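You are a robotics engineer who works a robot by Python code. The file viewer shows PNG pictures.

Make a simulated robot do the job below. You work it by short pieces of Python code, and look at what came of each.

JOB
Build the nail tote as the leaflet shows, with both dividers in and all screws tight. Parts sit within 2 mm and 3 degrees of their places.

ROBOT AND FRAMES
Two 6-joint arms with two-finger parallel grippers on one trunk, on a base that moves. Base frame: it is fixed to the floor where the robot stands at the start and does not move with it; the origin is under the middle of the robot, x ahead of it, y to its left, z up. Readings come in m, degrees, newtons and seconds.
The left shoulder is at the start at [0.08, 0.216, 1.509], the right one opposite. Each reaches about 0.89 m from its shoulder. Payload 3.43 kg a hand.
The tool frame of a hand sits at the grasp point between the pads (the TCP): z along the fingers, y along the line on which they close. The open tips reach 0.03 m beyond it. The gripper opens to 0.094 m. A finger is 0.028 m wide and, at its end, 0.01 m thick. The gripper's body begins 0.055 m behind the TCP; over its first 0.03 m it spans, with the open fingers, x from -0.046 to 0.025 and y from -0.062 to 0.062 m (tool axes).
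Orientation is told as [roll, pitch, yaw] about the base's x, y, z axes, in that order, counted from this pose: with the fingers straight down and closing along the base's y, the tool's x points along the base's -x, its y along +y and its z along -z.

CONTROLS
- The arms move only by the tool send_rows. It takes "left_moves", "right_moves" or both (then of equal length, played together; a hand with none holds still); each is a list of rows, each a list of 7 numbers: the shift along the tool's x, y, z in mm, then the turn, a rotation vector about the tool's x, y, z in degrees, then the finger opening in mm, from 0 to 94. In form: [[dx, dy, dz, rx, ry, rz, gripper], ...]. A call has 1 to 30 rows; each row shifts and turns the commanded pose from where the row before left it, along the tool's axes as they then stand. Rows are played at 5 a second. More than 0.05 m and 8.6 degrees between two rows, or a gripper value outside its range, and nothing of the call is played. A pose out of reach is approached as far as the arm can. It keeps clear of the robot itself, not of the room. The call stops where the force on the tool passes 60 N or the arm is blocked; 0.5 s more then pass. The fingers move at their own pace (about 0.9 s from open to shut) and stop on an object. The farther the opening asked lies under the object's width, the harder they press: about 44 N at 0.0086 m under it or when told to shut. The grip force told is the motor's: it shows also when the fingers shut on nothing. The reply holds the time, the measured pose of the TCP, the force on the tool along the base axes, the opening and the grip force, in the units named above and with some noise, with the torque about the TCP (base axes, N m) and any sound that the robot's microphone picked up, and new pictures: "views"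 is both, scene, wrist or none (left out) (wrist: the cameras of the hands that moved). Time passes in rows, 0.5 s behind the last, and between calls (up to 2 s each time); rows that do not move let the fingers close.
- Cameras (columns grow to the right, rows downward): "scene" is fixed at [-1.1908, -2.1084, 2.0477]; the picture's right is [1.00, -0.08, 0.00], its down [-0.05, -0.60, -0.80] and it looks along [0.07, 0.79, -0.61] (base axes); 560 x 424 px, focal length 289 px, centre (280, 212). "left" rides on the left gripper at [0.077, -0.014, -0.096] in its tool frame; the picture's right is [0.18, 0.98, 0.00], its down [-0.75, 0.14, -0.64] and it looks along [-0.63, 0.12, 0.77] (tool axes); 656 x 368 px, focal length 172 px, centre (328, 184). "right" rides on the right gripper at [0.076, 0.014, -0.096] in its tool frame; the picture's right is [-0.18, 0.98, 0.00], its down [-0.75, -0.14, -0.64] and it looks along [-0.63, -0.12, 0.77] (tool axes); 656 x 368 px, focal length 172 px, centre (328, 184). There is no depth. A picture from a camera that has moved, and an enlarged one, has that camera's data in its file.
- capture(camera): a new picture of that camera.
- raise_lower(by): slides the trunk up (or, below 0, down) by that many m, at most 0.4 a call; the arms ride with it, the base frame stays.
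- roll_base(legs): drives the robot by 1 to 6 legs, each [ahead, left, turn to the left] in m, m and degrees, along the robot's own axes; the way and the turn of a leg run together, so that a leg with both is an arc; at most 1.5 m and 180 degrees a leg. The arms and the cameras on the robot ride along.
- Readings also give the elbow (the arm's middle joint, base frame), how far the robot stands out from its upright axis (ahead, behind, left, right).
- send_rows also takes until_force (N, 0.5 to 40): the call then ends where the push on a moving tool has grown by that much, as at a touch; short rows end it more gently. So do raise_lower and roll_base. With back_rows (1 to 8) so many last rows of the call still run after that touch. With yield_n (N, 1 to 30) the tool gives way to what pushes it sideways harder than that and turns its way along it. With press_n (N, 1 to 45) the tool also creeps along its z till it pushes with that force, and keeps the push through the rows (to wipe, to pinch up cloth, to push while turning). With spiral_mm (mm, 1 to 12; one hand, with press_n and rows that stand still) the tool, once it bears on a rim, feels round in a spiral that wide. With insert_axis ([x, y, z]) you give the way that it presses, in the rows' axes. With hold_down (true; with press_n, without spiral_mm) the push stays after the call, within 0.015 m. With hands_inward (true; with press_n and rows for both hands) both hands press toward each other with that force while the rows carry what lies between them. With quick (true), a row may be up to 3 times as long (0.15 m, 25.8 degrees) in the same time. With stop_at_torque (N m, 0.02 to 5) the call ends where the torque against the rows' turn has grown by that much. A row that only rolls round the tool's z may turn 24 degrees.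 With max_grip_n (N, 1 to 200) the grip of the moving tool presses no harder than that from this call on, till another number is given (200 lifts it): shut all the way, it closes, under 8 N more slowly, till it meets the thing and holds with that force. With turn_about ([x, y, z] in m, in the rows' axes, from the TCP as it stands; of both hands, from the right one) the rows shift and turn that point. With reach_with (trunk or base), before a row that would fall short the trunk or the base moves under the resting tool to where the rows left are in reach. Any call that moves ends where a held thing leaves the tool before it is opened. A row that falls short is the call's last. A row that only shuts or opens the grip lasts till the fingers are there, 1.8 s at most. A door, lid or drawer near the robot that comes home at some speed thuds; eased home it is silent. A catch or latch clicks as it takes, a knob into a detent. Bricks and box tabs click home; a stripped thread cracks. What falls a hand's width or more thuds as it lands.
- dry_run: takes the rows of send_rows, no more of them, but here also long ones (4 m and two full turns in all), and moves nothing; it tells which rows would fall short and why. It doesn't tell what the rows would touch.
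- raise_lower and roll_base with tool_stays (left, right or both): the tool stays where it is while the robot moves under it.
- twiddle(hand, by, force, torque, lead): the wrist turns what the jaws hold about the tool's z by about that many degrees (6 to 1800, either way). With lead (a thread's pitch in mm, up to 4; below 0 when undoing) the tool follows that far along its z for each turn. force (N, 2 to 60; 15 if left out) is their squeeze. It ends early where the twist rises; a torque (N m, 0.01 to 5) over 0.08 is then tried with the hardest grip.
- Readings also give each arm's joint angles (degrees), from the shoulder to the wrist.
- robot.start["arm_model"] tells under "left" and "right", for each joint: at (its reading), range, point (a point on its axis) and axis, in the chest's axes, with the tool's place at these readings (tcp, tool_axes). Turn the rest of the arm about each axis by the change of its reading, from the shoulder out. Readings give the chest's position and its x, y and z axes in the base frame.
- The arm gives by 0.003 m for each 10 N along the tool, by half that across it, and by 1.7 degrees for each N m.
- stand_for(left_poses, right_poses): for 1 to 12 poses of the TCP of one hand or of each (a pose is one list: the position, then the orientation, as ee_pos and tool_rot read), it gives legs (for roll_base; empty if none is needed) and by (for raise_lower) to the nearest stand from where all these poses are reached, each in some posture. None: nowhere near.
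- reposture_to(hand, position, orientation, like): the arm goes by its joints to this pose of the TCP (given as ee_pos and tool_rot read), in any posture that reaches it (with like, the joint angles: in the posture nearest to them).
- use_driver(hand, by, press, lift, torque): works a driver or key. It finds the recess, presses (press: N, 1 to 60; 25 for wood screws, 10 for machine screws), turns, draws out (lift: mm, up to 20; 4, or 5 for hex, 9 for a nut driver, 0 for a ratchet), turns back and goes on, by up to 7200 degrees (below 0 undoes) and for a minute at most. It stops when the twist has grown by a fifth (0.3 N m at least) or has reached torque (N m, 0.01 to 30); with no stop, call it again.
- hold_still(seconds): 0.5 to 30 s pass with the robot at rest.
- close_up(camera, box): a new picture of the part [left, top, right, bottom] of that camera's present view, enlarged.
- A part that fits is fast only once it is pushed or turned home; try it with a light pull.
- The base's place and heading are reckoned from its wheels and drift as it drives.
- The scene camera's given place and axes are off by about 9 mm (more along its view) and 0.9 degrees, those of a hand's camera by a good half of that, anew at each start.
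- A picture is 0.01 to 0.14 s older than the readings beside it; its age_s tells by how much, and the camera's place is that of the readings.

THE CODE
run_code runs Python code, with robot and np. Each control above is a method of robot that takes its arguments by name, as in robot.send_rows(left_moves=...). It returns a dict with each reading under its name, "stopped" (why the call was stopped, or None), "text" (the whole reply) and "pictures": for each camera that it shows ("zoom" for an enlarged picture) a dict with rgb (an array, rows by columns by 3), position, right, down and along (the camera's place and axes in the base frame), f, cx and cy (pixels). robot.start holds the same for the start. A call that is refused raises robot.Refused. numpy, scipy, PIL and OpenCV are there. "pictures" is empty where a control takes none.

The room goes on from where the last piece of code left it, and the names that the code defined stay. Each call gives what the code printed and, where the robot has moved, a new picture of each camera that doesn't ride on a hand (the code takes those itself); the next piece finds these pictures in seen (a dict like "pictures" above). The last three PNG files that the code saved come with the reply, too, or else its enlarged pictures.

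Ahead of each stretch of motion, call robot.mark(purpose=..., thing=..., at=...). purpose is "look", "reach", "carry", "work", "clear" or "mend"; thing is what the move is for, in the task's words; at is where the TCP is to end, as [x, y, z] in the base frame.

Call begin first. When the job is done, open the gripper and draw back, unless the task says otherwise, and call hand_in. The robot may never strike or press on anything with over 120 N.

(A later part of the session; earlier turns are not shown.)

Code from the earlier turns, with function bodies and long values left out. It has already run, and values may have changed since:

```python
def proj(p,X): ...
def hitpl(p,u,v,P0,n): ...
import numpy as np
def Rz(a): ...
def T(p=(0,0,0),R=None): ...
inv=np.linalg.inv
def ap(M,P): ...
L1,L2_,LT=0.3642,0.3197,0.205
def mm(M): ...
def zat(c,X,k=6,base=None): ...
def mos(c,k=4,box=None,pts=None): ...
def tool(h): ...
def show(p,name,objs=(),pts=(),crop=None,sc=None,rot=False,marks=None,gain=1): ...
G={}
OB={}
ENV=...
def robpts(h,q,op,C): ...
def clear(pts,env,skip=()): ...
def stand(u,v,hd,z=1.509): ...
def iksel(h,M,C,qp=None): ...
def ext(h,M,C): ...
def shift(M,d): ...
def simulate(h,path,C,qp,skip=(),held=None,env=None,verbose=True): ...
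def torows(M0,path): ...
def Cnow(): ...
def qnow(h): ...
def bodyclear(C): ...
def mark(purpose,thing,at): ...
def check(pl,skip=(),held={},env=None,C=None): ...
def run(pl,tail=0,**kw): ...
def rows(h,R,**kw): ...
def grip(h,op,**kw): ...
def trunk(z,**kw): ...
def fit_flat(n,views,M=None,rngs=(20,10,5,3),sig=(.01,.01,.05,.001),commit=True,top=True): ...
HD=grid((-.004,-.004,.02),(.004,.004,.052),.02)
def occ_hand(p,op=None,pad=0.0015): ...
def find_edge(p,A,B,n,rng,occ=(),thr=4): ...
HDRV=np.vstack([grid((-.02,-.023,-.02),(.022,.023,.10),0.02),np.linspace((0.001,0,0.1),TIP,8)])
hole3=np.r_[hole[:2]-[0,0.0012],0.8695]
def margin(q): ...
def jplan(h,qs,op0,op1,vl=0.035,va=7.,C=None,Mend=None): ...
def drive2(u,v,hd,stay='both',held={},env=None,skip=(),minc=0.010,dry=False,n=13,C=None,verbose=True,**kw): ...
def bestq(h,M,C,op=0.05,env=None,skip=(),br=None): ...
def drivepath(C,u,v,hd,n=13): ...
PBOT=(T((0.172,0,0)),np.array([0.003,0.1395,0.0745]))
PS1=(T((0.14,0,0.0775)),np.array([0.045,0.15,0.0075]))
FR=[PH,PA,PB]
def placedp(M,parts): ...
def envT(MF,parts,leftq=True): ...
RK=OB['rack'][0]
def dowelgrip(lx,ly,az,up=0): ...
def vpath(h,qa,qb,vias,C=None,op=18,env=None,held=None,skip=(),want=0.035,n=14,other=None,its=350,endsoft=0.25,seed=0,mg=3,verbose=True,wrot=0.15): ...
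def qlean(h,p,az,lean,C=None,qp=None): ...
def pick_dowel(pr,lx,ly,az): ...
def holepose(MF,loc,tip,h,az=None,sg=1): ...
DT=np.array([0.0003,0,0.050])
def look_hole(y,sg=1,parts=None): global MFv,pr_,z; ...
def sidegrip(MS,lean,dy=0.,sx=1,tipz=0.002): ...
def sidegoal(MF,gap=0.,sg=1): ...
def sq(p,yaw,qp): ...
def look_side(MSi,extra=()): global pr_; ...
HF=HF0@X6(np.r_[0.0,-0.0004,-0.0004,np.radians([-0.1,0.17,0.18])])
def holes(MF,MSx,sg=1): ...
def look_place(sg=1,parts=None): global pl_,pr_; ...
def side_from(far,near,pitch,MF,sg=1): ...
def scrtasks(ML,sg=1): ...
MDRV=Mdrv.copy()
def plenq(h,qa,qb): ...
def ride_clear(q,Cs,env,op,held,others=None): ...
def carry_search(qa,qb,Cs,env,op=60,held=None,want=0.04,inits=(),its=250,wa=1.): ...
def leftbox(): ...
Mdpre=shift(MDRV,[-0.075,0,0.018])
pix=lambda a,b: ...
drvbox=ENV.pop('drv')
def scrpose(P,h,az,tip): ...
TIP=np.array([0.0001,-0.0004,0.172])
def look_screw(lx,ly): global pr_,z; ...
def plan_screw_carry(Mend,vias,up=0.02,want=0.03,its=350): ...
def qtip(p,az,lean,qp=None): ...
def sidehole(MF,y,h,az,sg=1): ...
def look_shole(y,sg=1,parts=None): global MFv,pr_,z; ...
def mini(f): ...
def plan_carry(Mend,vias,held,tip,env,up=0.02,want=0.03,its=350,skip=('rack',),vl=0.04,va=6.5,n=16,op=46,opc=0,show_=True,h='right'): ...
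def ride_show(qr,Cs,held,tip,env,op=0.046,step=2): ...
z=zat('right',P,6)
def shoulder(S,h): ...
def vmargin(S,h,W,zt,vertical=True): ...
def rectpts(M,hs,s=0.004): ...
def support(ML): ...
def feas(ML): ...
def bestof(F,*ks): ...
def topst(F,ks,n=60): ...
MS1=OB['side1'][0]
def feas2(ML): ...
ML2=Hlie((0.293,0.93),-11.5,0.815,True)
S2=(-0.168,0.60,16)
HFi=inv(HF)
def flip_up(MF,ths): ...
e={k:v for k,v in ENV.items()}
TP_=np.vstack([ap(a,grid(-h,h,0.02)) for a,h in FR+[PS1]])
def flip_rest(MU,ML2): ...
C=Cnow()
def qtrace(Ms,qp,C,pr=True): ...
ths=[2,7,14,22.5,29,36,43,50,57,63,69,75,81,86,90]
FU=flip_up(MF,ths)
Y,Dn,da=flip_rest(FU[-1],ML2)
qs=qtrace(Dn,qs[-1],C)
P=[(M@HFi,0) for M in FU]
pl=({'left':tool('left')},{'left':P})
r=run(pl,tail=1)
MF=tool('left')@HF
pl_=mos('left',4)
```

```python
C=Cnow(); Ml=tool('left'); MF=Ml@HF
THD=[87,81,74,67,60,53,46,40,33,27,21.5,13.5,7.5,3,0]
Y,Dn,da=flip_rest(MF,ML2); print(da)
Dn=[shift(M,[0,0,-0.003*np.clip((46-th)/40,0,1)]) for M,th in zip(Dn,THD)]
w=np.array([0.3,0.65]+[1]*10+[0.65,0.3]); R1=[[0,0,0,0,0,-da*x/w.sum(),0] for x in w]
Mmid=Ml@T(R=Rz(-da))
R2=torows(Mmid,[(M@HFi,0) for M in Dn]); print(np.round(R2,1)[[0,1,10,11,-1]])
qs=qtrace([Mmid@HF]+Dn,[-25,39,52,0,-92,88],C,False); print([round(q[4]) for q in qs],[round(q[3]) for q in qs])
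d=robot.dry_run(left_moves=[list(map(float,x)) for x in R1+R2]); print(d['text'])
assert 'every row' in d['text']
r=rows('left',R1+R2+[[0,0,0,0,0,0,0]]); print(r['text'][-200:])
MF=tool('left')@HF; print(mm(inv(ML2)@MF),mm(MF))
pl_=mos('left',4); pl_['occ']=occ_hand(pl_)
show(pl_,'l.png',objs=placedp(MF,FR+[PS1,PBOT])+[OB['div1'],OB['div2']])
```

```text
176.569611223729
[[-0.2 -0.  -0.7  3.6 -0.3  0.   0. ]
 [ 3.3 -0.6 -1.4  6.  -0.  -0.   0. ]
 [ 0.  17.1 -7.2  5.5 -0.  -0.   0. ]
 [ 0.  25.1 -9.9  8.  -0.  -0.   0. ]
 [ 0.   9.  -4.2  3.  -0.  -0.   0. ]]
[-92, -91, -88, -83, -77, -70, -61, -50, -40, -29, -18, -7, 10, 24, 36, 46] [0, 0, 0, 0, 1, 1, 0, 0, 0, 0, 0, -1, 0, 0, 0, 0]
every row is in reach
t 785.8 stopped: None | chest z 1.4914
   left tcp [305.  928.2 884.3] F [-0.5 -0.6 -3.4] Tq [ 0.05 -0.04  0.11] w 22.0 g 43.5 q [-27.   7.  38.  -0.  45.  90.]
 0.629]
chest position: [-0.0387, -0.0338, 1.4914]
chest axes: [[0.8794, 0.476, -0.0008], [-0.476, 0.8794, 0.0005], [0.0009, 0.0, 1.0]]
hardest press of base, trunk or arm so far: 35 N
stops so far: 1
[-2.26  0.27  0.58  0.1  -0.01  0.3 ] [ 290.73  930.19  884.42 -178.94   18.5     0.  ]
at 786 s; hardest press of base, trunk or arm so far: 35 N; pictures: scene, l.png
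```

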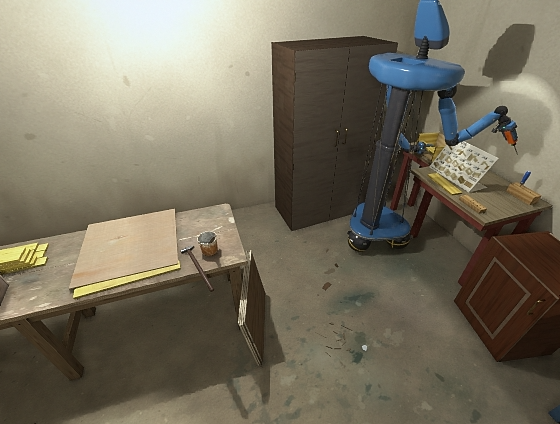

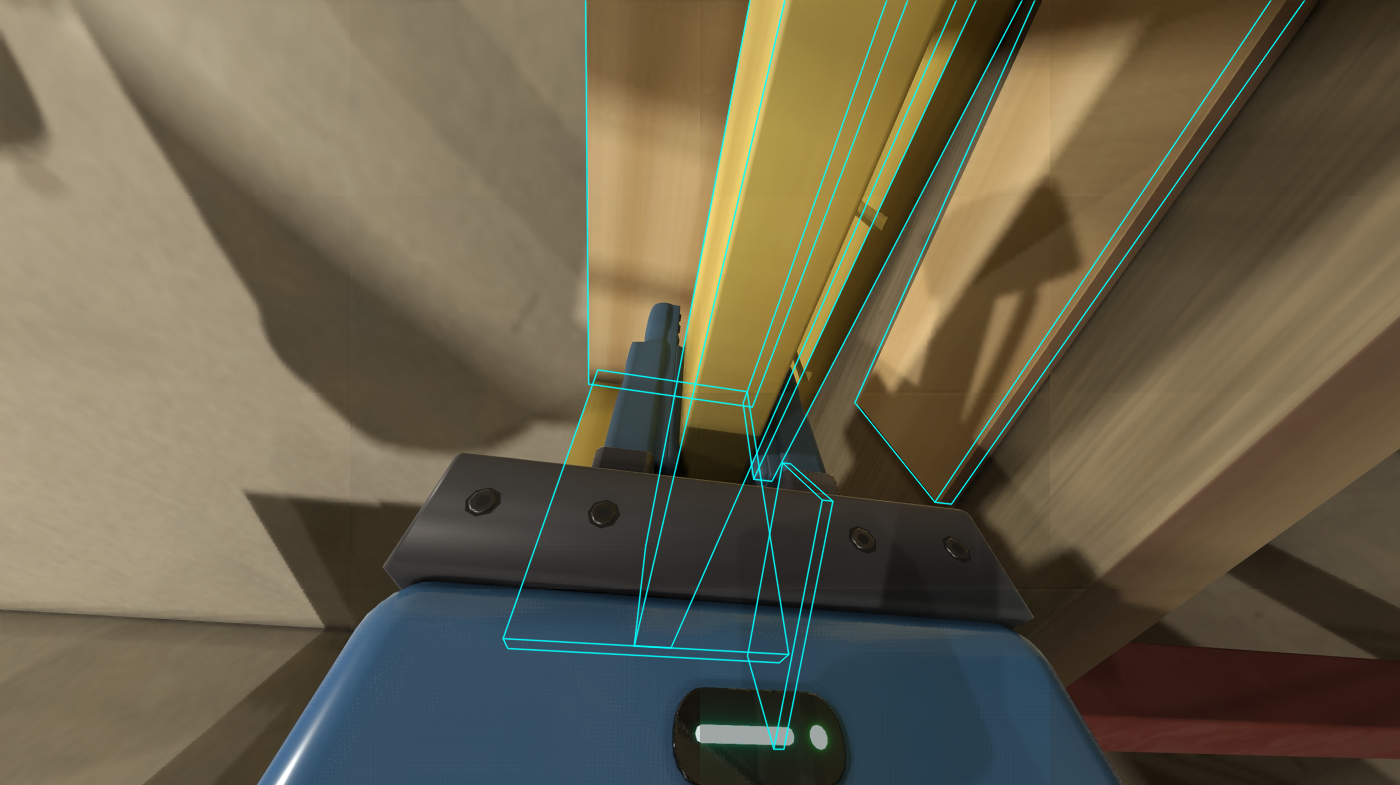

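```python
def bot_prot(p,MF):
    out=[]
    for y0,y1 in ((0.0,0.05),(-0.05,0.0),(-0.12,-0.06)):
        A=ap(MF,(0.1694,y0,-0.0745));B=ap(MF,(0.1694,y1,-0.0745))
        try:
            uv=find_edge(p,A,B,12,10,occ=p['occ'])
            P=[ap(inv(MF),hitpl(p,a,b,A,MF[:3,0]))[2] for a,b in np.array(uv)[:,:2]]
            out.append(round((-np.median(P)-0.07)*1000,1))
        except Exception as ex: out.append(str(ex))
    return out
print('bottom protrudes',bot_prot(pl_,MF))
mark('carry','driver to its holder',MDRV[:3,3]+np.array([0,0,0.08]))
r=trunk(1.462,tool_stays='left'); print([l for l in r['text'].split('\n') if 'reach' in l])
eD={k:v for k,v in ENV.items()}
drive2(*S2,stay='left',held={'right':HDRV},env=eD,dry=True)
```

```text
bottom protrudes [np.float64(4.2), np.float64(4.2), np.float64(4.1)]
t 786.8 stopped: None | chest z 1.4614
   left tcp [305.1 928.1 884.5] F [ 0.2 -0.2 -5.7] Tq [ 0.01 -0.02  0.14] w 22.0 g 43.8 q [-27.   1.  54.  -0.  35.  90.]
   right tcp [ 374.4  346.4 1187. ] F [ 0.8  0.3 -3.2] Tq [ 0.02  0.02 -0.01] w 46.1 g 43.8 q [  48.   17.  123.   -0. -103.  -38.]
[]
drive leg [-0.037 -0.191] 0.2 worst (0.0226, ('body', 'b2'), 'left', np.float64(0.0)) margin (np.float64(10.8), 'left', np.float64(0.0), array([-27.,   0.,  54.,  -1.,  35.,  91.])) ext 0.646 apart (0.3149, ('upper', 'upper')) {'left': array([ 13.,   3.,  51., -56.,  52., 132.]), 'right': array([  48.,   17.,  123.,   -0., -103.,  -38.])}
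at 787 s; hardest press of base, trunk or arm so far: 35 N; pictures: scene
```

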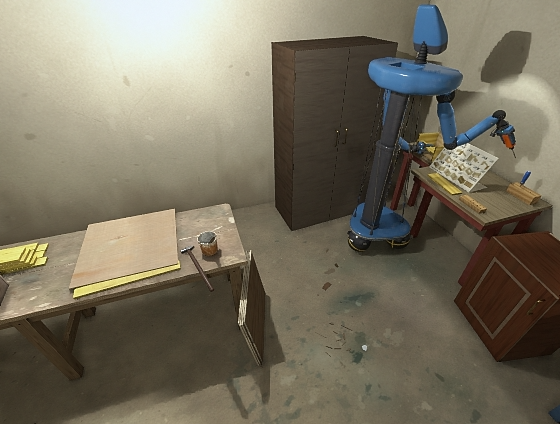

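```python
r=drive2(*S2,stay='left',held={'right':HDRV},env=eD); print(r['stopped'],[l for l in r['text'].split('\n') if 'reach' in l])
print(mm(tool('left')@HF))
def drv_occ(p):
    Mt=p['WO']@p['toolO']
    return occ_hand(p)+[(Mt@T((0,0,0.03)),np.array([0.025,0.026,0.09])),(Mt@T((0,0,0.15)),np.array([0.005,0.005,0.03]))]
pr_=mos('right',4); pr_['occ']=drv_occ(pr_)+[ENV['blue']]
Mh_=fit_flat('holder',[pr_],commit=False,rngs=(14,8,5,3))
hw=ap(Mh_@inv(OB['holder'][0]),hole3)
show(pr_,'l.png',objs=[(Mh_,OB['holder'][1]),OB['rack']],pts=[hw])
```

```text
drive leg [-0.037 -0.191] 0.2 worst (0.0226, ('body', 'b2'), 'left', np.float64(0.0)) margin (np.float64(10.8), 'left', np.float64(0.0), array([-27.,   0.,  54.,  -1.,  35.,  91.])) ext 0.646 apart (0.3149, ('upper', 'upper')) {'left': array([ 13.,   3.,  51., -56.,  52., 132.]), 'right': array([  48.,   17.,  123.,   -0., -103.,  -38.])}
t 791.4 stopped: None | chest z 1.4617
   left tcp [307.6 930.6 884.5] F [-3.7 -1.8  0.1] Tq [ 0.06  0.25 -0.08] w 22.0 g 44.1 q [ 12.   3.  50. -55.  52. 131.]
   right tcp [ 391.6  154.8 1187.5] F [-0.1  0.1 -3.1] Tq [0.03 0.02 0.  ] w 46.1 g 43.8 q [  48.   17.  123.   -0. -103.  -38.]
   base now [-168.11  602.12 1461.7     0.01    0.03   15.92]
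None []
[293.3  932.69 884.57 178.95 -18.68   0.07]
fit n 82 median px 0.06 inliers 1.00
holder [487.99 140.14 835.43   0.     0.    -2.45] moved [-6.07 -5.56 -0.92  0.69] sd [0.07 0.03 0.03 0.12]
at 791 s; hardest press of base, trunk or arm so far: 35 N; pictures: scene, l.png
```

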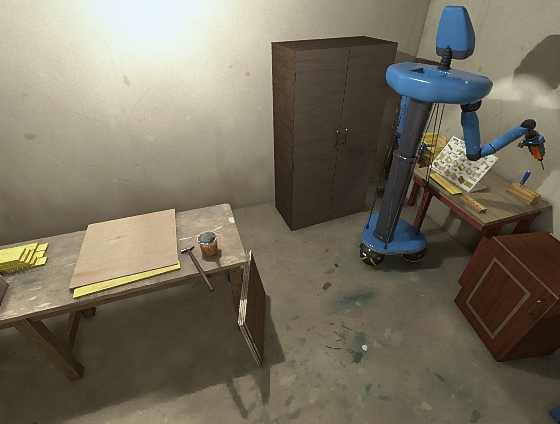

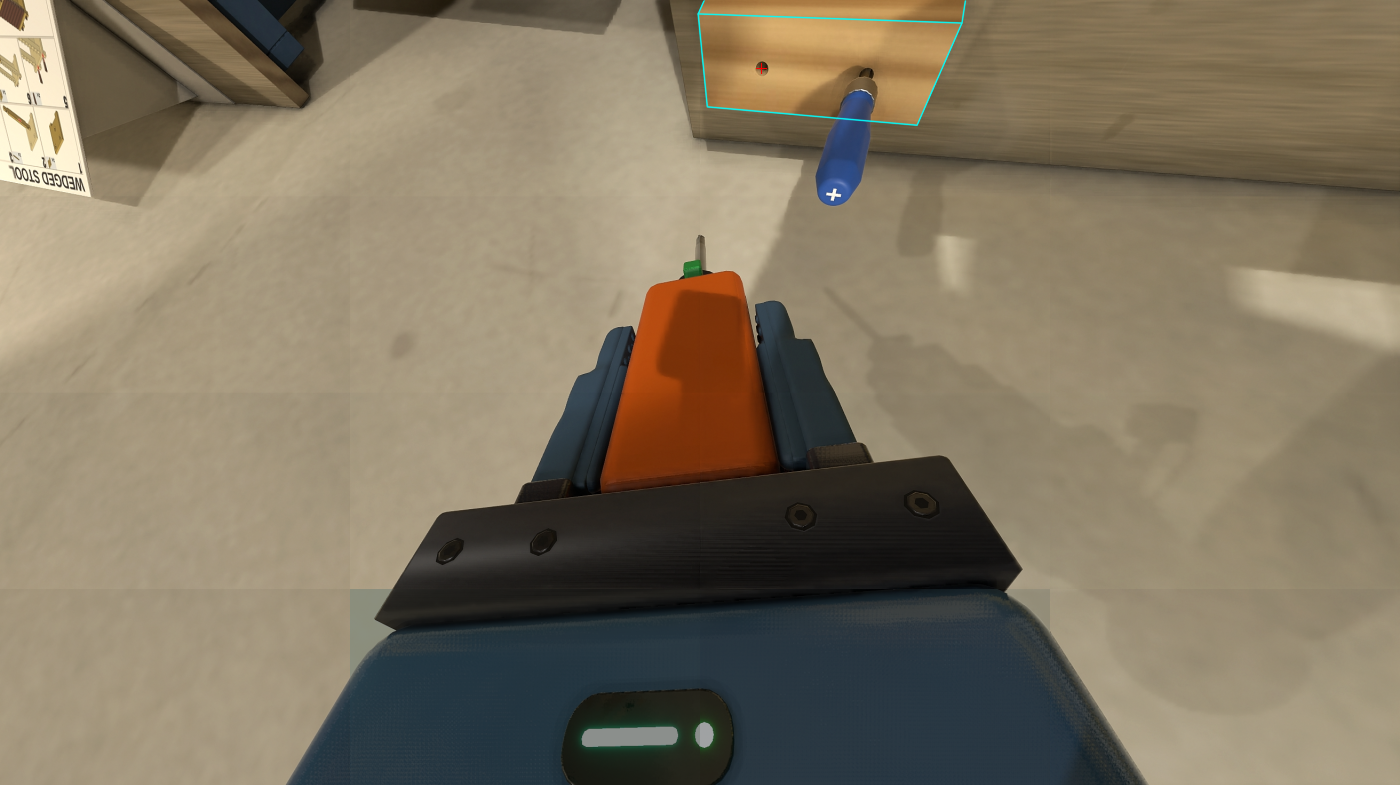

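```python
C=Cnow(); dH=Mh_@inv(OB['holder'][0]); Md_=dH@MDRV
azd=np.degrees(np.arctan2(Md_[1,0],Md_[0,0]))
hw[2]=0.8695
Mtop=scrpose(hw,0.009,azd,(0.0005,-0.0005,0.172)); print(mm(Mtop),mm(Md_))
eH=dict(ENV); eH['blue']=(dH@ENV['blue'][0],ENV['blue'][1]); eH['holder']=(Mh_,OB['holder'][1])
qa=qnow('right'); qb=iksel('right',Mtop,C,qa)
qm=qtip(hw+np.array([0.0,-0.005,0.045]),azd,19,qp=qa)
pl=jplan('right',[qa,qm,qb],0,0,vl=0.035,va=6.5)
S=simulate('right',[(a,46) for a,_ in pl[1]['right']],C,qa,held=HDRV,env=eH)
for (a,_),q in zip(pl[1]['right'],S['qs']): print(ap(a,TIP),round(margin(q),1))
qd=iksel('right',shift(Mtop,[0,0,-0.075]),C,qb); print(np.round(qd),ext('right',shift(Mtop,[0,0,-0.075]),C))
```

```text
[ 486.46   97.44 1050.5     3.32  179.97    0.  ] [488.34  96.87 976.69   3.32 179.97   0.  ]
right 8 rows; margin 10.6 (2, array([  48.,   23.,  107.,   -0., -104.,  -33.])) max step 14 ext 0.643 clear (0.0083, ('held', 'holder'), 7) end q [ 48.  47.  52.   0. -99. -29.]
[0.4817 0.0972 1.0349] 11.9
[0.4798 0.0973 1.0031] 11.1
[0.4785 0.0974 0.9728] 10.6
[0.4797 0.0965 0.9443] 10.6
[0.4841 0.0944 0.9188] 11.5
[0.4885 0.093  0.8981] 12.9
[0.4887 0.0946 0.8834] 14.8
[0.4863 0.097  0.8785] 15.8
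[ 48.  49.  35.   0. -84. -29.] 0.670868000674037
at 791 s; hardest press of base, trunk or arm so far: 35 N; pictures: none, as the robot has not moved
```

```python
r=run(pl,tail=1)
def look_holder():
    global pr_,z,Mh_
    pr_=mos('right',4); pr_['occ']=drv_occ(pr_)+[eH['blue']]; Mt=pr_['WO']@pr_['toolO']
    Mh_=fit_flat('holder',[pr_],M=Mh_,commit=False,rngs=(10,6,4,3))
    P=ap(Mh_@inv(OB['holder'][0]),hole3); t=ap(inv(Mt),P)*1000
    z=zat('right',P,6); Mz=z['WO']@z['toolO']; P=ap(Mz,t/1000); u,v=proj(z,P)
    show(z,'r.png',pts=[P,ap(Mz,TIP)],crop=(u-90,v-60,u+90,v+90),sc=5,gain=1.2)
    print('hole in tool',np.round(t,1),'tilt',np.round(np.degrees(Mt[2,:2]),2)); return t
t=look_holder()
```

```text
t 793.7 stopped: None | chest z 1.4617
   right tcp [ 488.1   96.  1050.9] F [ 0.3  0.  -3.2] Tq [ 0.01 -0.05  0.03] w 46.1 g 44.0 q [ 48.  47.  52.   0. -99. -30.]
fit n 80 median px 0.07 inliers 0.99
holder [489.36 139.58 835.87   0.     0.    -2.55] moved [ 1.36 -0.55 -0.1   0.44] sd [0.02 0.04 0.02 0.1 ]
hole in tool [  1.3  -0.  180.3] tilt [-0.12  0.11]
at 794 s; hardest press of base, trunk or arm so far: 35 N; pictures: scene, r.png
```

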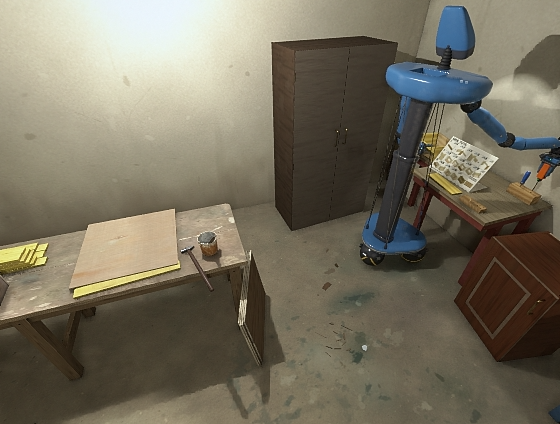

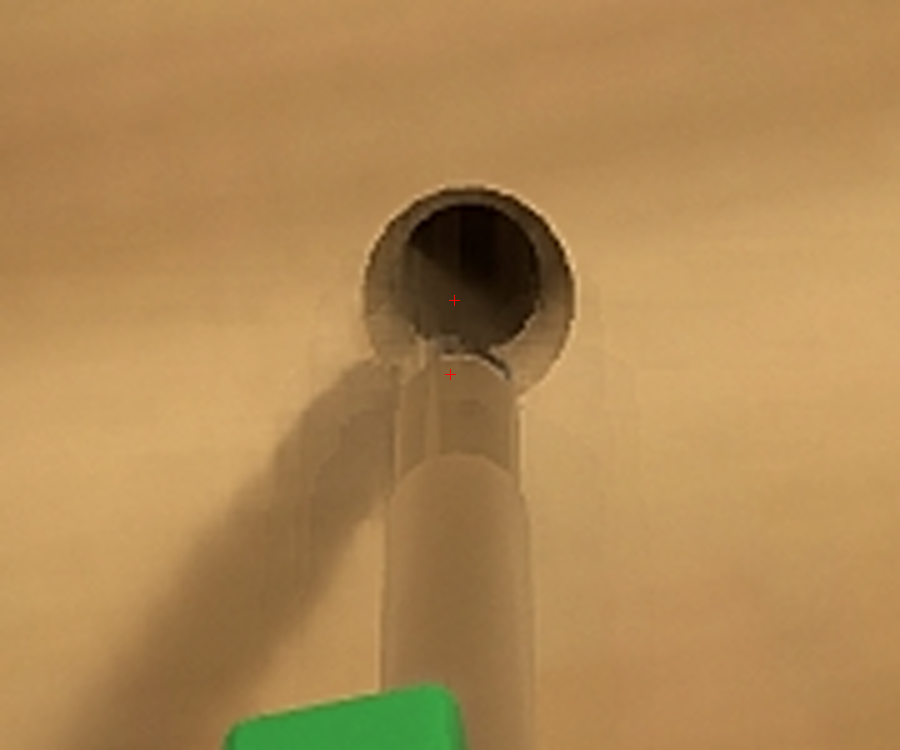

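```python
mark('carry','driver into its holder',Md_[:3,3])
zc=G['r']['chest position'][2]
r=trunk(zc-0.066,tool_stays='left',until_force=15); print(r['stopped'],[l for l in r['text'].split('\n') if 'reach' in l])
```

```text
t 798.2 stopped: None | chest z 1.3986
   left tcp [307.4 930.9 884.5] F [-2.9 -1.7 -2.5] Tq [ 0.12 -0.12 -0.19] w 22.0 g 43.6 q [ 12.  -4.  73. -67.  44. 149.]
   right tcp [487.6  95.6 985. ] F [ 0.3  0.8 -2.8] Tq [-0.03 -0.05  0.  ] w 46.1 g 43.5 q [ 48.  47.  52.   0. -99. -30.]
None []
at 798 s; hardest press of base, trunk or arm so far: 35 N; pictures: scene
```

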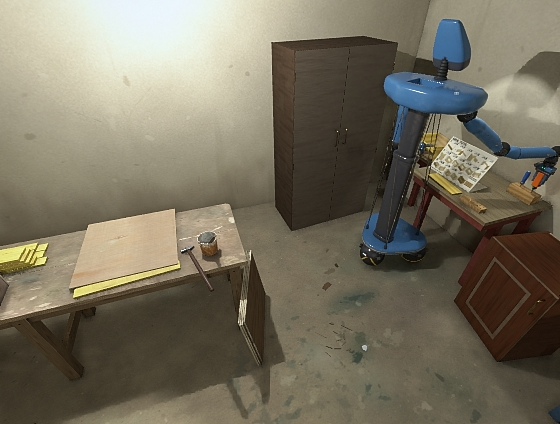

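```python
r=rows('right',[[0,0,2.5,0,0,0,0]]*5,until_force=4); print(r['stopped'])
MF=tool('left')@HF
def stand_score(s,tasks,MF,pr=False):
    S=np.array([s[:3]]); zt=min(s[3],1.507); Wl=ap(MF,(0.0144-LT,0,0))
    m={'left':vmargin(S,'left',Wl,zt,False)[0],'body':(bodyclear(stand(s[0],s[1],s[2],zt))[0]-0.015)*400}
    for k,(P,hs) in tasks.items(): m[k]=min(vmargin(S,'right',np.array(P)+[0,0,h+LT],zt)[0] for h in hs)
    if pr: print(np.round(s,3),{k:round(float(v),1) for k,v in m.items()})
    return min(m.values())
def opt_stand(tasks,MF,s0,its=500,cap=12,near=None):
    rng=np.random.default_rng(0); s=np.array(s0,float)
    f=lambda s:min(cap,stand_score(s,tasks,MF))-(0 if near is None else 4*np.linalg.norm((s-np.array(near))*[1,1,0.004,1.5]))
    b=f(s); sg=np.array([0.02,0.02,4,0.02])
    for i in range(its):
        c=s+rng.normal(size=4)*sg*(0.15+0.85*(1-i/its)); c[3]=min(c[3],1.507); v=f(c)
        if v>b: s,b=c,v
    stand_score(s,tasks,MF,True); return s
TK=dict(dn=(ap(MF,(0.15,0.1425,-0.07)),(0.062,0.03)),df=(ap(MF,(0.15,-0.1425,-0.07)),(0.062,0.03)),rd=(ap(RK,(-0.015,-0.015,0.0295)),(0.02,0.055)),side=(ap(MF,(0.14,0,-0.085)),(0.018,0.05)),s1=(MS1[:3,3],(0.025,0.05)))
sub=lambda *k:{a:TK[a] for a in k}
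opt_stand(sub('dn','df','rd'),MF,(-0.16,0.86,18,1.48))
opt_stand(sub('df','rd'),MF,(-0.16,0.86,15,1.40))
opt_stand(sub('dn','rd','side','s1'),MF,(-0.26,0.86,15,1.41))
opt_stand(sub('dn','rd','side'),MF,(-0.22,0.82,15,1.41))
```

```text
t 800.1 stopped: stopped in row 5 (right hand): the force on the tool changed by as much as was asked; the commanded pose now lies on the row's line, as far along as the tool got | chest z 1.3987
   right tcp [487.5  96.1 976.6] F [-0.3  0.8 -1.4] Tq [ 0.06 -0.15  0.01] w 46.1 g 43.8 q [ 48.  47.  50.   0. -97. -30.]
   > stopped in row 5 (right hand): the force on the tool changed by as much as was asked; the commanded pose now lies on the row's line, as far along as the tool got
stopped in row 5 (right hand): the force on the tool changed by as much as was asked; the commanded pose now lies on the row's line, as far along as the tool got
[-0.16   0.857 19.988  1.481] {'left': 4.8, 'body': 3.2, 'dn': 3.1, 'df': 3.0, 'rd': 3.8}
[-0.162  0.858 14.769  1.374] {'left': 14.3, 'body': 10.4, 'df': 10.2, 'rd': 11.1}
[-0.203  0.891 -1.213  1.445] {'left': 13.1, 'body': 9.0, 'dn': 8.0, 'rd': 7.8, 'side': 8.1, 's1': 7.8}
[-0.215  0.848  8.675  1.467] {'left': 9.2, 'body': 18.2, 'dn': 9.1, 'rd': 13.5, 'side': 8.8}
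at 800 s; hardest press of base, trunk or arm so far: 35 N; pictures: scene
```

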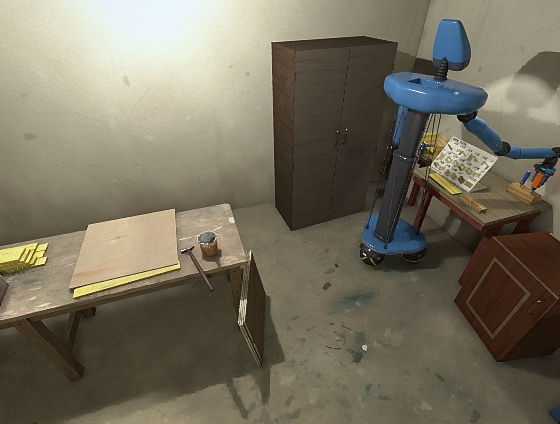

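```python
G['drv_seat2']=tool('right').copy(); Mh_seat=Mh_.copy()
def two(s,pr=False):
    a=stand_score([s[0],s[1],s[2],1.399],sub('df','rd'),MF,pr); b=stand_score([s[0],s[1],s[2],s[3]],sub('dn','rd','side'),MF,pr); return min(a,b)
rng=np.random.default_rng(1); s=np.array([-0.18,0.86,15,1.47]); b=two(s)
for i in range(900):
    c=s+rng.normal(size=4)*[0.015,0.015,3,0.015]*(0.1+0.9*(1-i/900)); v=two(c)
    if v>b: s,b=c,v
two(s,True); SD=s.copy()
Cs=stand(*SD); e2={k:v for k,v in envT(MF,FR+[PBOT,PS1]).items() if k!='side1'}
for lean in (0,8,12,18):
    bp=[bestq('right',sidegrip(MS1,-lean,0,sx),Cs,0.094,e2,br=-1) for sx in (1,-1)]
    Gs=sidegoal(MF,0.012,-1)
    bq=[bestq('right',sidegrip(Gs,-lean,0,sx),Cs,0.094,e2,br=-1) for sx in (1,-1)]
    print(lean,[None if not x else (np.round(x[0]).tolist(),round(x[1]),x[2]) for x in bp+bq])
```

```text
[-0.155  0.861 12.077  1.399] {'left': 15.0, 'body': 8.5, 'df': 6.1, 'rd': 14.2}
[-0.155  0.861 12.077  1.491] {'left': 6.6, 'body': 6.0, 'dn': 6.2, 'rd': 6.6, 'side': 11.7}
0 [None, None, ([-15.0, 27.0, 72.0, -0.0, -100.0, -51.0], 15, (0.0153, ('fing', 't3'))), ([-15.0, 27.0, 72.0, -0.0, -100.0, 129.0], 15, (0.0153, ('fing', 't3')))]
8 [None, None, ([-18.0, 31.0, 66.0, -6.0, -102.0, -49.0], 13, (0.0153, ('fing', 't3'))), ([-18.0, 31.0, 66.0, -6.0, -102.0, 131.0], 13, (0.0153, ('fing', 't3')))]
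12 [None, None, ([-19.0, 34.0, 61.0, -9.0, -103.0, -48.0], 12, (0.0153, ('fing', 't3'))), ([-19.0, 34.0, 61.0, -9.0, -103.0, 132.0], 12, (0.0153, ('fing', 't3')))]
18 [([80.0, -9.0, 88.0, 8.0, -95.0, 28.0], 8, (0.0021, ('fing', 'b1'))), ([80.0, -9.0, 88.0, 8.0, -95.0, -152.0], 8, (0.0021, ('fing', 'b1'))), ([-21.0, 37.0, 54.0, -13.0, -104.0, -47.0], 11, (0.0153, ('fing', 't3'))), ([-21.0, 37.0, 54.0, -13.0, -104.0, 133.0], 11, (0.0153, ('fing', 't3')))]
at 800 s; hardest press of base, trunk or arm so far: 35 N; pictures: none, as the robot has not moved
```

```python
C=Cnow(); SD=(-0.155,0.861,12); CD=stand(*SD,C[2,3])
dH=Mh_@inv(OB['holder'][0]); Mt=tool('right')
print('drvbox',mm(drvbox[0]),drvbox[1], mm(Mdpre),mm(MDRV))
eH=dict(ENV); eH['blue']=(dH@ENV['blue'][0],ENV['blue'][1]); eH['holder']=(Mh_,OB['holder'][1]); eH['drv']=(dH@drvbox[0],drvbox[1])
Mrk=dowelgrip(-0.015,0.015,100,up=0.045); qrk=bestq('right',Mrk,CD,0.018,ENV,br=-1); print(qrk)
qrk=qrk[0]
ride_show(qrk,drivepath(C,*SD),None,(0,0,0.03),eH,op=0.018)
Mback=Mt@T((0.078,0,-0.018)); qb_=iksel('right',Mback,C,qnow('right')); print(np.round(qb_))
c,Q=vpath('right',qb_,qrk,[(qb_+qrk)/2],env=eH,op=50,want=0.04,its=200)
pj=jplan('right',Q,0.064,0.018,vl=0.045,va=8)
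print(pj[1]['right'][0][1],G['op'])
```

```text
drvbox [492.5 102.5 950.    0.    0.    0. ] [0.0225 0.0225 0.08  ] [420.1  102.44 994.     1.89 179.99   0.  ] [495.1  102.44 976.     1.89 179.99   0.  ]
(array([  92.0839,   20.2407,   84.1982,   -0.    , -104.4389,   -0.0839]), 10.561067533645172, (0.03, ('fing', 'rack')))
[ 0.0822 -0.0468  0.88  ] (0.085, ('fing', 'b1')) (0.3152, ('upper', 'upper'))
[ 0.0756 -0.0064  0.88  ] (0.08, ('fing', 'b1')) (0.3152, ('upper', 'upper'))
[0.0696 0.0342 0.88  ] (0.0508, ('fing', 'rack')) (0.3152, ('upper', 'upper'))
[0.064  0.0747 0.88  ] (0.03, ('fing', 'rack')) (0.3152, ('upper', 'upper'))
[0.0588 0.1154 0.88  ] (0.03, ('fing', 'rack')) (0.3152, ('upper', 'upper'))
[0.0541 0.1561 0.88  ] (0.03, ('fing', 'rack')) (0.3152, ('upper', 'upper'))
[0.0499 0.1968 0.88  ] (0.03, ('fing', 'rack')) (0.3152, ('upper', 'upper'))
[  52.   34.   77.   -0. -111.  -34.]
vpath cost 0.563 ends 0.020 0.084
0.06144794143733215 {'left': 0.0, 'right': 0.0}
at 800 s; hardest press of base, trunk or arm so far: 35 N; pictures: none, as the robot has not moved
```

```python
mark('clear','driver',Mback[:3,3])
rows('right',[[0,0,0,0,0,0,64]])
Mt=tool('right')
pj=jplan('right',Q,64,18,vl=0.045,va=8)
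P=[(Mt@T((0.006,0,-0.010)),64),(Mt@T((0.035,0,-0.017)),64),(Mback,64)]+pj[1]['right']
pl=({'right':Mt},{'right':P})
S=check(pl,env=eH); assert S['right']['margin']>2 and S['right']['clear'][0]>0.002
mark('reach','first rear dowel',dowelgrip(-0.015,0.015,100)[:3,3])
r=run(pl,tail=1); assert not r['stopped']
ENV['drv']=drvbox
r=drive2(*SD,stay='left',env=ENV); print(r['stopped'],[l for l in r['text'].split('\n') if 'reach' in l])
print(mm(tool('left')@HF))
pr_=mos('right',4); pr_['occ']=occ_hand(pr_)
Mg,Mt=pick_dowel(pr_,-0.015,0.015,100)
show(pr_,'l.png',objs=[OB['rack'],OB['holder'],OB['side1']])
```

```text
t 800.9 stopped: None | chest z 1.3987
   right tcp [486.3  95.7 977.2] F [-0.6  0.7 -0.4] Tq [ 0.02 -0.    0.  ] w 64.2 g 0.0 q [ 48.  47.  50.   0. -97. -30.]
right 14 rows; margin 3.6 (4, array([  58.,   29.,   82.,    0., -111.,  -30.])) max step 12 ext 0.639 clear (0.0086, ('fing', 'drv'), 0) end q [  92.   20.   84.    0. -104.   -0.]
   arms apart (0.3152, ('upper', 'upper'), 0)
t 805.0 stopped: None | chest z 1.3987
   right tcp [ 82.4 -45.3 908.5] F [-0.3  0.1  0.4] Tq [0.01 0.02 0.01] w 17.6 g 0.0 q [  92.   20.   84.   -0. -104.    0.]
drive leg [0.075 0.248] -3.9 worst (0.0225, ('body', 'b2'), 'left', np.float64(0.0)) margin (np.float64(14.6), 'left', np.float64(0.17), array([  6.,  -8.,  76., -61.,  39., 144.])) ext 0.592 apart (0.3152, ('upper', 'upper')) {'left': array([-39., -10.,  78.,  36.,  26.,  57.]), 'right': array([  92.,   20.,   84.,   -0., -104.,    0.])}
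t 810.7 stopped: None | chest z 1.3982
   left tcp [306.7 930.9 885.5] F [-0.5  1.3 -0.8] Tq [ 0.02  0.15 -0.17] w 22.0 g 43.9 q [-40. -10.  78.  38.  26.  55.]
   right tcp [ 48.7 200.5 908.7] F [-0.7  0.8 -0.2] Tq [-0.01 -0.05 -0.01] w 17.6 g 0.1 q [  92.   20.   84.   -0. -104.    0.]
   base now [-154.55  864.3  1398.2    -0.01    0.     11.76]
None []
[ 292.44  932.9   885.62 -179.04   18.25    0.01]
fit n 71 median px 0.15 inliers 0.94
rack [ 62.22 181.97 815.3    0.     0.    -0.63] moved [-2.68  0.16 -0.53 -0.22] sd [0.04 0.02 0.04 0.1 ]
top in tool [-3.  -1.7 63.9]
at 811 s; hardest press of base, trunk or arm so far: 35 N; pictures: scene, r.png, l.png
```

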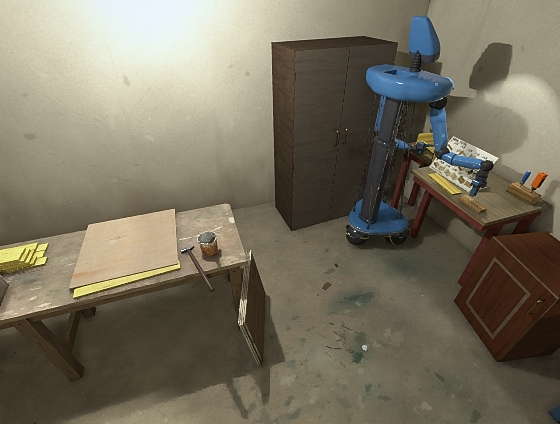

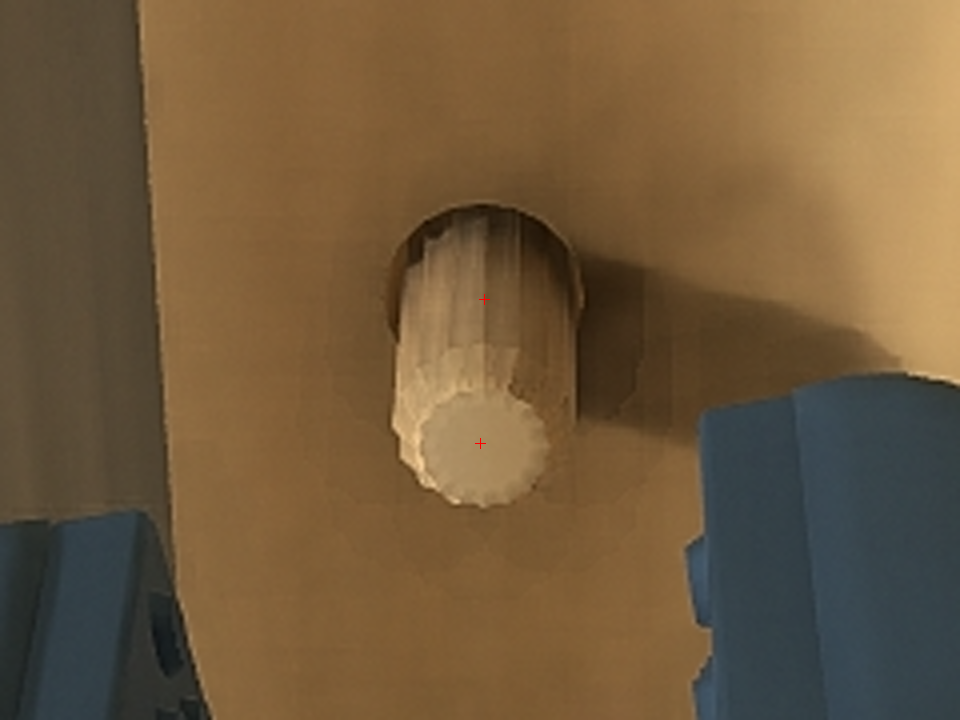

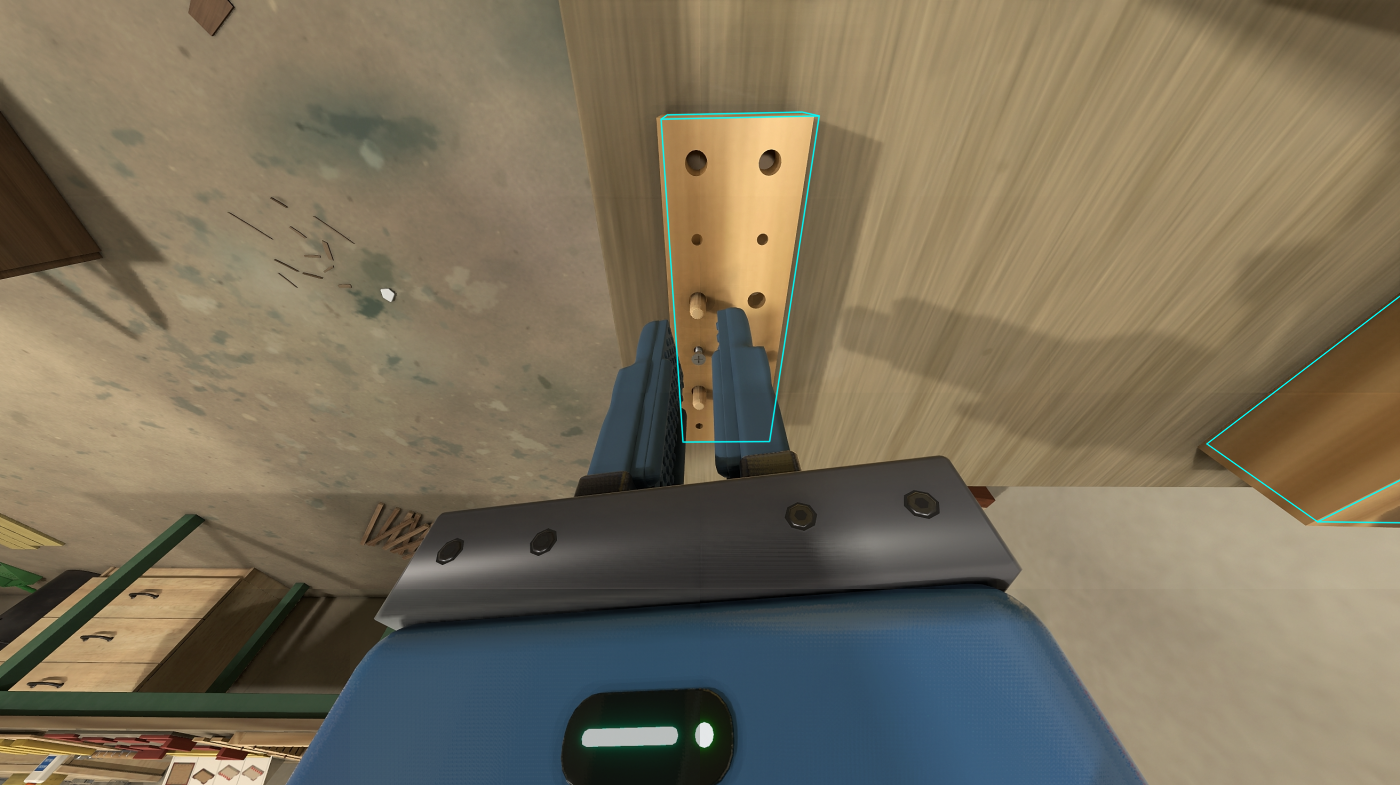

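```python
rows('right',[[-1.8,-1.0,16,0,0,0,18],[-1.2,-0.7,18,0,0,0,18],[0,0,9.9,0,0,0,18],[0,0,0,0,0,0,18]])
mark('work','grip the dowel',tool('right')[:3,3])
r=grip('right',0)
C=Cnow(); MF=tool('left')@HF
envD={**envT(MF,FR+[PBOT,PS1]),**leftbox()}; envD['easel']=e['easel']
Mh=holepose(MF,(0.15,-0.1425,-0.07),DT,0.012,100,-1)
qb=iksel('right',Mh,C,np.array([-25,40,60,0,-100,90.])); print(np.round(qb),margin(qb),HD.min(0),HD.max(0))
vias=[qlean('right',(0.17,0.40,1.03),100,40),qlean('right',(0.25,0.80,1.12),100,50)]
print(np.round(vias))
```

```text
t 812.2 stopped: None | chest z 1.3982
   right tcp [ 46.8 197.3 866.3] F [ 0.1 -0.3  0.7] Tq [-0.   -0.01  0.02] w 17.6 g 0.0 q [ 92.  20.  77.  -0. -96.   0.]
t 813.0 stopped: None | chest z 1.3982
   right tcp [ 47.2 197.2 866. ] F [-0.1  1.   0.3] Tq [ 0.01  0.04 -0.02] w 6.1 g 44.1 q [ 92.  20.  77.  -0. -96.   0.]
[ -25.   51.   50.    0. -101.  117.] 14.11289712383791 [-0.004 -0.004  0.02 ] [0.004 0.004 0.052]
[[ 65. -19. 142.   0. -83.  34.]
 [-13. -20. 157.   0. -87. 100.]]
at 813 s; hardest press of base, trunk or arm so far: 35 N; pictures: scene
```

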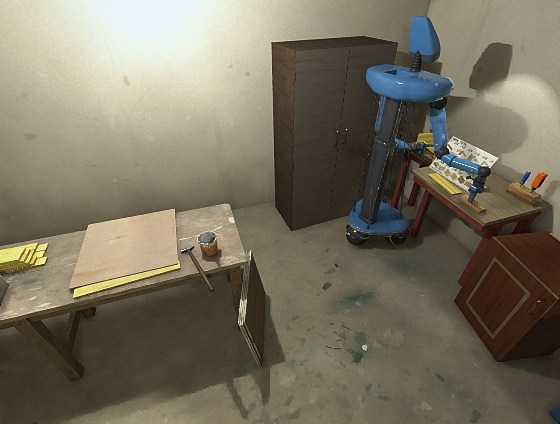

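```python
best=None
for vs in ([((0.30,0.27,1.05),30),((0.50,0.62,1.19),45),((0.49,0.90,1.10),25)],[((0.15,0.40,0.95),25),((0.17,0.72,1.0),40),((0.33,0.92,1.07),30)]):
    vias=[qlean('right',p_,100,l_,qp=np.array([30,20,100,0,-100,50.])) for p_,l_ in vs]; print(np.round(vias))
    pl=plan_carry(Mh,vias,HD,DT,envD,up=0.028,want=0.04,its=450,skip=(),vl=0.045,va=8,op=7,n=18)
    if best is None: best=pl
    else: alt=pl
```

```text
[[  62.   17.  110.    0.  -98.   33.]
 [  17.   25.  122.   -0. -103.   79.]
 [ -12.   31.   99.   -0. -106.  103.]]
[  92.   20.   82.   -0. -102.   -0.] [ -25.   51.   50.    0. -101.  117.]
vpath cost 1.420 ends -0.008 0.010
right 30 rows; margin 2.2 (22, array([  -4.,   28.,  108.,  -13., -113.,   92.])) max step 11 ext 0.648 clear (-0.0136, ('held', 'rack'), 0) end q [ -25.   51.   50.    0. -101.  117.]
[0.047 0.197 0.826] lean 0 14.9 (-0.0136, ('held', 'rack'))
[0.047 0.197 0.844] lean 0 13.4 (-0.008, ('held', 'rack'))
[0.063 0.189 0.859] lean 2 12.9 (0.0066, ('held', 'rack'))
[0.097 0.177 0.889] lean 6 11.8 (0.0364, ('held', 'rack'))
[0.133 0.17  0.919] lean 9 10.7 (0.0714, ('held', 'rack'))
[0.17  0.169 0.948] lean 13 9.7 (0.1143, ('held', 'rack'))
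[0.207 0.175 0.975] lean 16 8.8 (0.119, ('body', 'leaf'))
[0.245 0.187 0.999] lean 18 8.0 (0.097, ('body', 'leaf'))
[0.281 0.206 1.02 ] lean 21 7.3 (0.0775, ('body', 'leaf'))
[0.316 0.23  1.037] lean 23 6.7 (0.0603, ('fing', 'leaf'))
[0.348 0.26  1.05 ] lean 25 6.2 (0.036, ('fing', 'leaf'))
[0.378 0.293 1.061] lean 26 5.8 (0.0216, ('fing', 'leaf'))
[0.403 0.33  1.07 ] lean 28 5.4 (0.0432, ('fing', 'leaf'))
[0.426 0.369 1.077] lean 29 5.1 (0.0652, ('fing', 'leaf'))
[0.445 0.41  1.083] lean 30 4.8 (0.0712, ('body', 'leaf'))
[0.461 0.452 1.088] lean 31 4.5 (0.0782, ('body', 'leaf'))
[0.473 0.496 1.091] lean 32 4.2 (0.0774, ('fore', 'leaf'))
[0.483 0.541 1.093] lean 32 3.9 (0.0731, ('fore', 'leaf'))
[0.49  0.586 1.092] lean 32 3.5 (0.0693, ('fore', 'leaf'))
[0.496 0.632 1.09 ] lean 31 3.1 (0.0656, ('fore', 'leaf'))
[0.501 0.677 1.085] lean 30 2.7 (0.0615, ('fore', 'leaf'))
[0.505 0.722 1.077] lean 28 2.4 (0.0573, ('fore', 'leaf'))
[0.508 0.767 1.068] lean 25 2.2 (0.0543, ('fore', 'leaf'))
[0.51  0.811 1.057] lean 23 2.3 (0.0572, ('fore', 'leaf'))
[0.51  0.854 1.044] lean 19 2.8 (0.066, ('fore', 'leaf'))
[0.509 0.897 1.029] lean 16 4.1 (0.0766, ('held', 't3'))
[0.504 0.94  1.013] lean 12 6.1 (0.0561, ('held', 't3'))
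[0.495 0.982 0.995] lean 8 8.8 (0.0333, ('held', 't3'))
[0.479 1.023 0.977] lean 3 12.2 (0.0146, ('held', 't3'))
[0.468 1.042 0.968] lean 0 14.1 (0.01, ('held', 't1'))
30 every row is in reach
[[  68.  -16.  130.    0.  -89.   26.]
 [  -2.  -47.  150.    0.  -62.   93.]
 [ -23.    9.  127.   -0. -106.  112.]]
[  92.   20.   82.   -0. -102.   -0.] [ -25.   51.   50.    0. -101.  117.]
vpath cost 2.504 ends -0.008 0.010
right 47 rows; margin 2.0 (15, array([ 16., -25., 140., -39., -98.,  50.])) max step 13 ext 0.648 clear (-0.0136, ('held', 'rack'), 0) end q [ -25.   51.   50.    0. -101.  117.]
[0.047 0.197 0.826] lean 0 14.9 (-0.0136, ('held', 'rack'))
[0.047 0.197 0.844] lean 0 13.4 (-0.008, ('held', 'rack'))
[0.047 0.196 0.855] lean 4 12.4 (0.0028, ('held', 'rack'))
[0.047 0.195 0.881] lean 12 10.3 (0.0275, ('held', 'rack'))
[0.05  0.197 0.909] lean 19 8.3 (0.0555, ('held', 'rack'))
[0.054 0.203 0.94 ] lean 26 6.4 (0.0854, ('held', 'rack'))
[0.062 0.215 0.971] lean 32 4.7 (0.116, ('held', 'rack'))
[0.072 0.233 1.   ] lean 38 3.1 (0.1209, ('body', 'leaf'))
[0.086 0.261 1.027] lean 44 2.1 (0.1116, ('cam', 'leaf'))
[0.104 0.296 1.043] lean 48 2.1 (0.0987, ('cam', 'leaf'))
[0.126 0.333 1.045] lean 50 3.5 (0.0887, ('cam', 'leaf'))
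[0.147 0.367 1.034] lean 50 6.0 (0.0785, ('body', 'leaf'))
[0.164 0.397 1.019] lean 49 7.9 (0.0674, ('body', 'leaf'))
[0.178 0.428 1.001] lean 47 3.9 (0.0599, ('body', 'leaf'))
[0.187 0.459 0.982] lean 44 2.1 (0.056, ('body', 'leaf'))
[0.192 0.492 0.962] lean 41 2.0 (0.054, ('held', 'easel'))
[0.191 0.527 0.943] lean 37 3.7 (0.0442, ('held', 'leaf'))
[0.185 0.563 0.924] lean 33 5.8 (0.0392, ('held', 'leaf'))
[0.172 0.599 0.906] lean 28 5.3 (0.0402, ('held', 'leaf'))
[0.153 0.634 0.891] lean 24 4.9 (0.0479, ('held', 'leaf'))
[0.128 0.668 0.878] lean 19 4.6 (0.0623, ('held', 'leaf'))
[0.098 0.7   0.87 ] lean 15 4.3 (0.0662, ('held', 'b1'))
[0.065 0.728 0.866] lean 14 4.1 (0.0625, ('held', 'b1'))
[0.031 0.753 0.867] lean 17 4.0 (0.0637, ('held', 'b1'))
[0.    0.775 0.873] lean 21 3.9 (0.0707, ('held', 'b1'))
[-0.024  0.797  0.884] lean 27 3.7 (0.0906, ('held', 'b1'))
[-0.038  0.822  0.9  ] lean 34 3.5 (0.0832, ('fing', 'lh'))
[-0.036  0.855  0.921] lean 40 3.1 (0.062, ('fing', 'lh'))
[-0.018  0.893  0.946] lean 46 2.6 (0.037, ('fing', 'lh'))
[0.01  0.924 0.968] lean 49 2.4 (0.0335, ('fing', 'lh'))
[0.043 0.951 0.99 ] lean 52 2.5 (0.0389, ('held', 'lh'))
[0.079 0.971 1.011] lean 53 2.8 (0.0575, ('held', 'lh'))
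[0.119 0.986 1.032] lean 54 3.4 (0.0783, ('held', 'lh'))
[0.16  0.996 1.053] lean 54 4.4 (0.099, ('held', 'lh'))
[0.201 1.002 1.074] lean 54 5.7 (0.1199, ('held', 'lh'))
[0.244 1.004 1.095] lean 54 7.5 (0.1411, ('held', 'lh'))
[0.286 1.003 1.115] lean 53 9.9 (0.1286, ('fore', 'lh'))
[0.328 1.    1.135] lean 52 13.2 (0.1134, ('fore', 'lh'))
[0.371 0.996 1.153] lean 50 12.2 (0.1063, ('fore', 'lh'))
[0.415 0.994 1.165] lean 47 10.0 (0.0914, ('fore', 'leaf'))
[0.458 0.998 1.164] lean 42 8.6 (0.0799, ('fore', 'leaf'))
[0.492 1.009 1.143] lean 35 8.4 (0.08, ('fore', 'leaf'))
[0.506 1.022 1.108] lean 27 9.2 (0.0883, ('body', 'wall'))
[0.506 1.033 1.067] lean 19 10.4 (0.0792, ('body', 'wall'))
[0.496 1.041 1.026] lean 11 11.9 (0.0624, ('held', 't3'))
[0.479 1.043 0.986] lean 4 13.4 (0.0243, ('held', 't3'))
[0.468 1.042 0.968] lean 0 14.1 (0.01, ('held', 't1'))
47 right hand would fall short: row 23, 24, 25, 26, 27 (row 23: the arm would meet the robot's body; short by 0.004 m and 1.0 degrees; another posture of the arm reaches the last pose; with reach_with the robot looks for a place from which the rows are in reach)
at 813 s; hardest press of base, trunk or arm so far: 35 N; pictures: scene
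```

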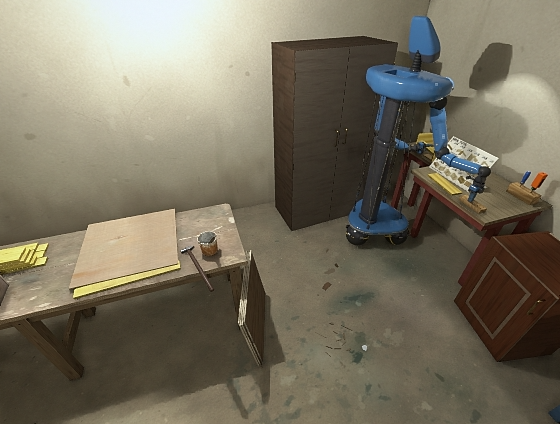

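```python
vs=[((0.33,0.22,1.07),30),((0.50,0.60,1.12),36),((0.50,0.90,1.05),20)]
vias=[qlean('right',p_,100,l_,qp=np.array([30,20,100,0,-100,50.])) for p_,l_ in vs]
pl=plan_carry(Mh,vias,HD,DT,envD,up=0.028,want=0.05,its=400,skip=(),vl=0.046,va=8,op=7,n=32,show_=False)
def minclear(pl,env,held,op,i0=4,i1=-3,h='right'):
    P=pl[1][h]; C=Cnow(); S=simulate(h,[(a,op if op is not None else o) for a,o in P],C,qnow(h),verbose=False); out=[]
    for q,(M_,o) in zip(S['qs'],P):
        pts=robpts(h,q,(op if op is not None else o)/1000,C)
        if held is not None: pts['held']=(ap(M_,held),0.0)
        out.append(clear(pts,env))
    print([round(c[0]*1000) for c in out],'margin %.1f'%S['margin']); return min(out[i0:i1])[0],S['margin']
c,m=minclear(pl,envD,HD,7)
assert c>0.035 and m>1.5
mark('carry','dowel to the far rear hole',Mh[:3,3])
r=run(pl,tail=1); print([l for l in r['text'].split('\n') if 'reach' in l])
t=look_hole(-0.1425,-1,FR+[PBOT,PS1])
```

```text
[  92.   20.   82.   -0. -102.   -0.] [ -25.   51.   50.    0. -101.  117.]
vpath cost 1.414 ends -0.008 0.010
right 30 rows; margin 2.5 (20, array([   6.,   19.,  114.,  -13., -112.,   66.])) max step 13 ext 0.648 clear (-0.0136, ('held', 'rack'), 0) end q [ -25.   51.   50.    0. -101.  117.]
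30 every row is in reach
[-14, -8, 3, 26, 63, 108, 92, 74, 58, 54, 51, 48, 60, 72, 68, 62, 58, 55, 55, 52, 50, 53, 53, 56, 64, 72, 59, 38, 17, 10] margin 2.5
t 816.8 stopped: None | chest z 1.3992
   right tcp [ 469.   452.9 1103.4] F [ 0.4 -0.8  0.2] Tq [0.02 0.01 0.  ] w 6.1 g 43.7 q [  34.   29.  104.   -2. -110.   44.]
t 820.2 stopped: None | chest z 1.3992
   right tcp [ 470.6 1041.7 1016.4] F [ 0.2 -0.7 -0.2] Tq [ 0.03 -0.01 -0.03] w 6.1 g 44.2 q [ -25.   52.   49.   -0. -100.  116.]
[]
fit n 528 median px 0.16 inliers 0.81
  delta [ 2.6  -0.48  1.41 -0.    0.11 -0.12] sd [0.02 0.02 0.04 0.01 0.02 0.01] 
hole in tool [ 0.7 -0.1 61.7] axis [0.09 0.02]
at 820 s; hardest press of base, trunk or arm so far: 35 N; pictures: scene, l.png, r.png
```

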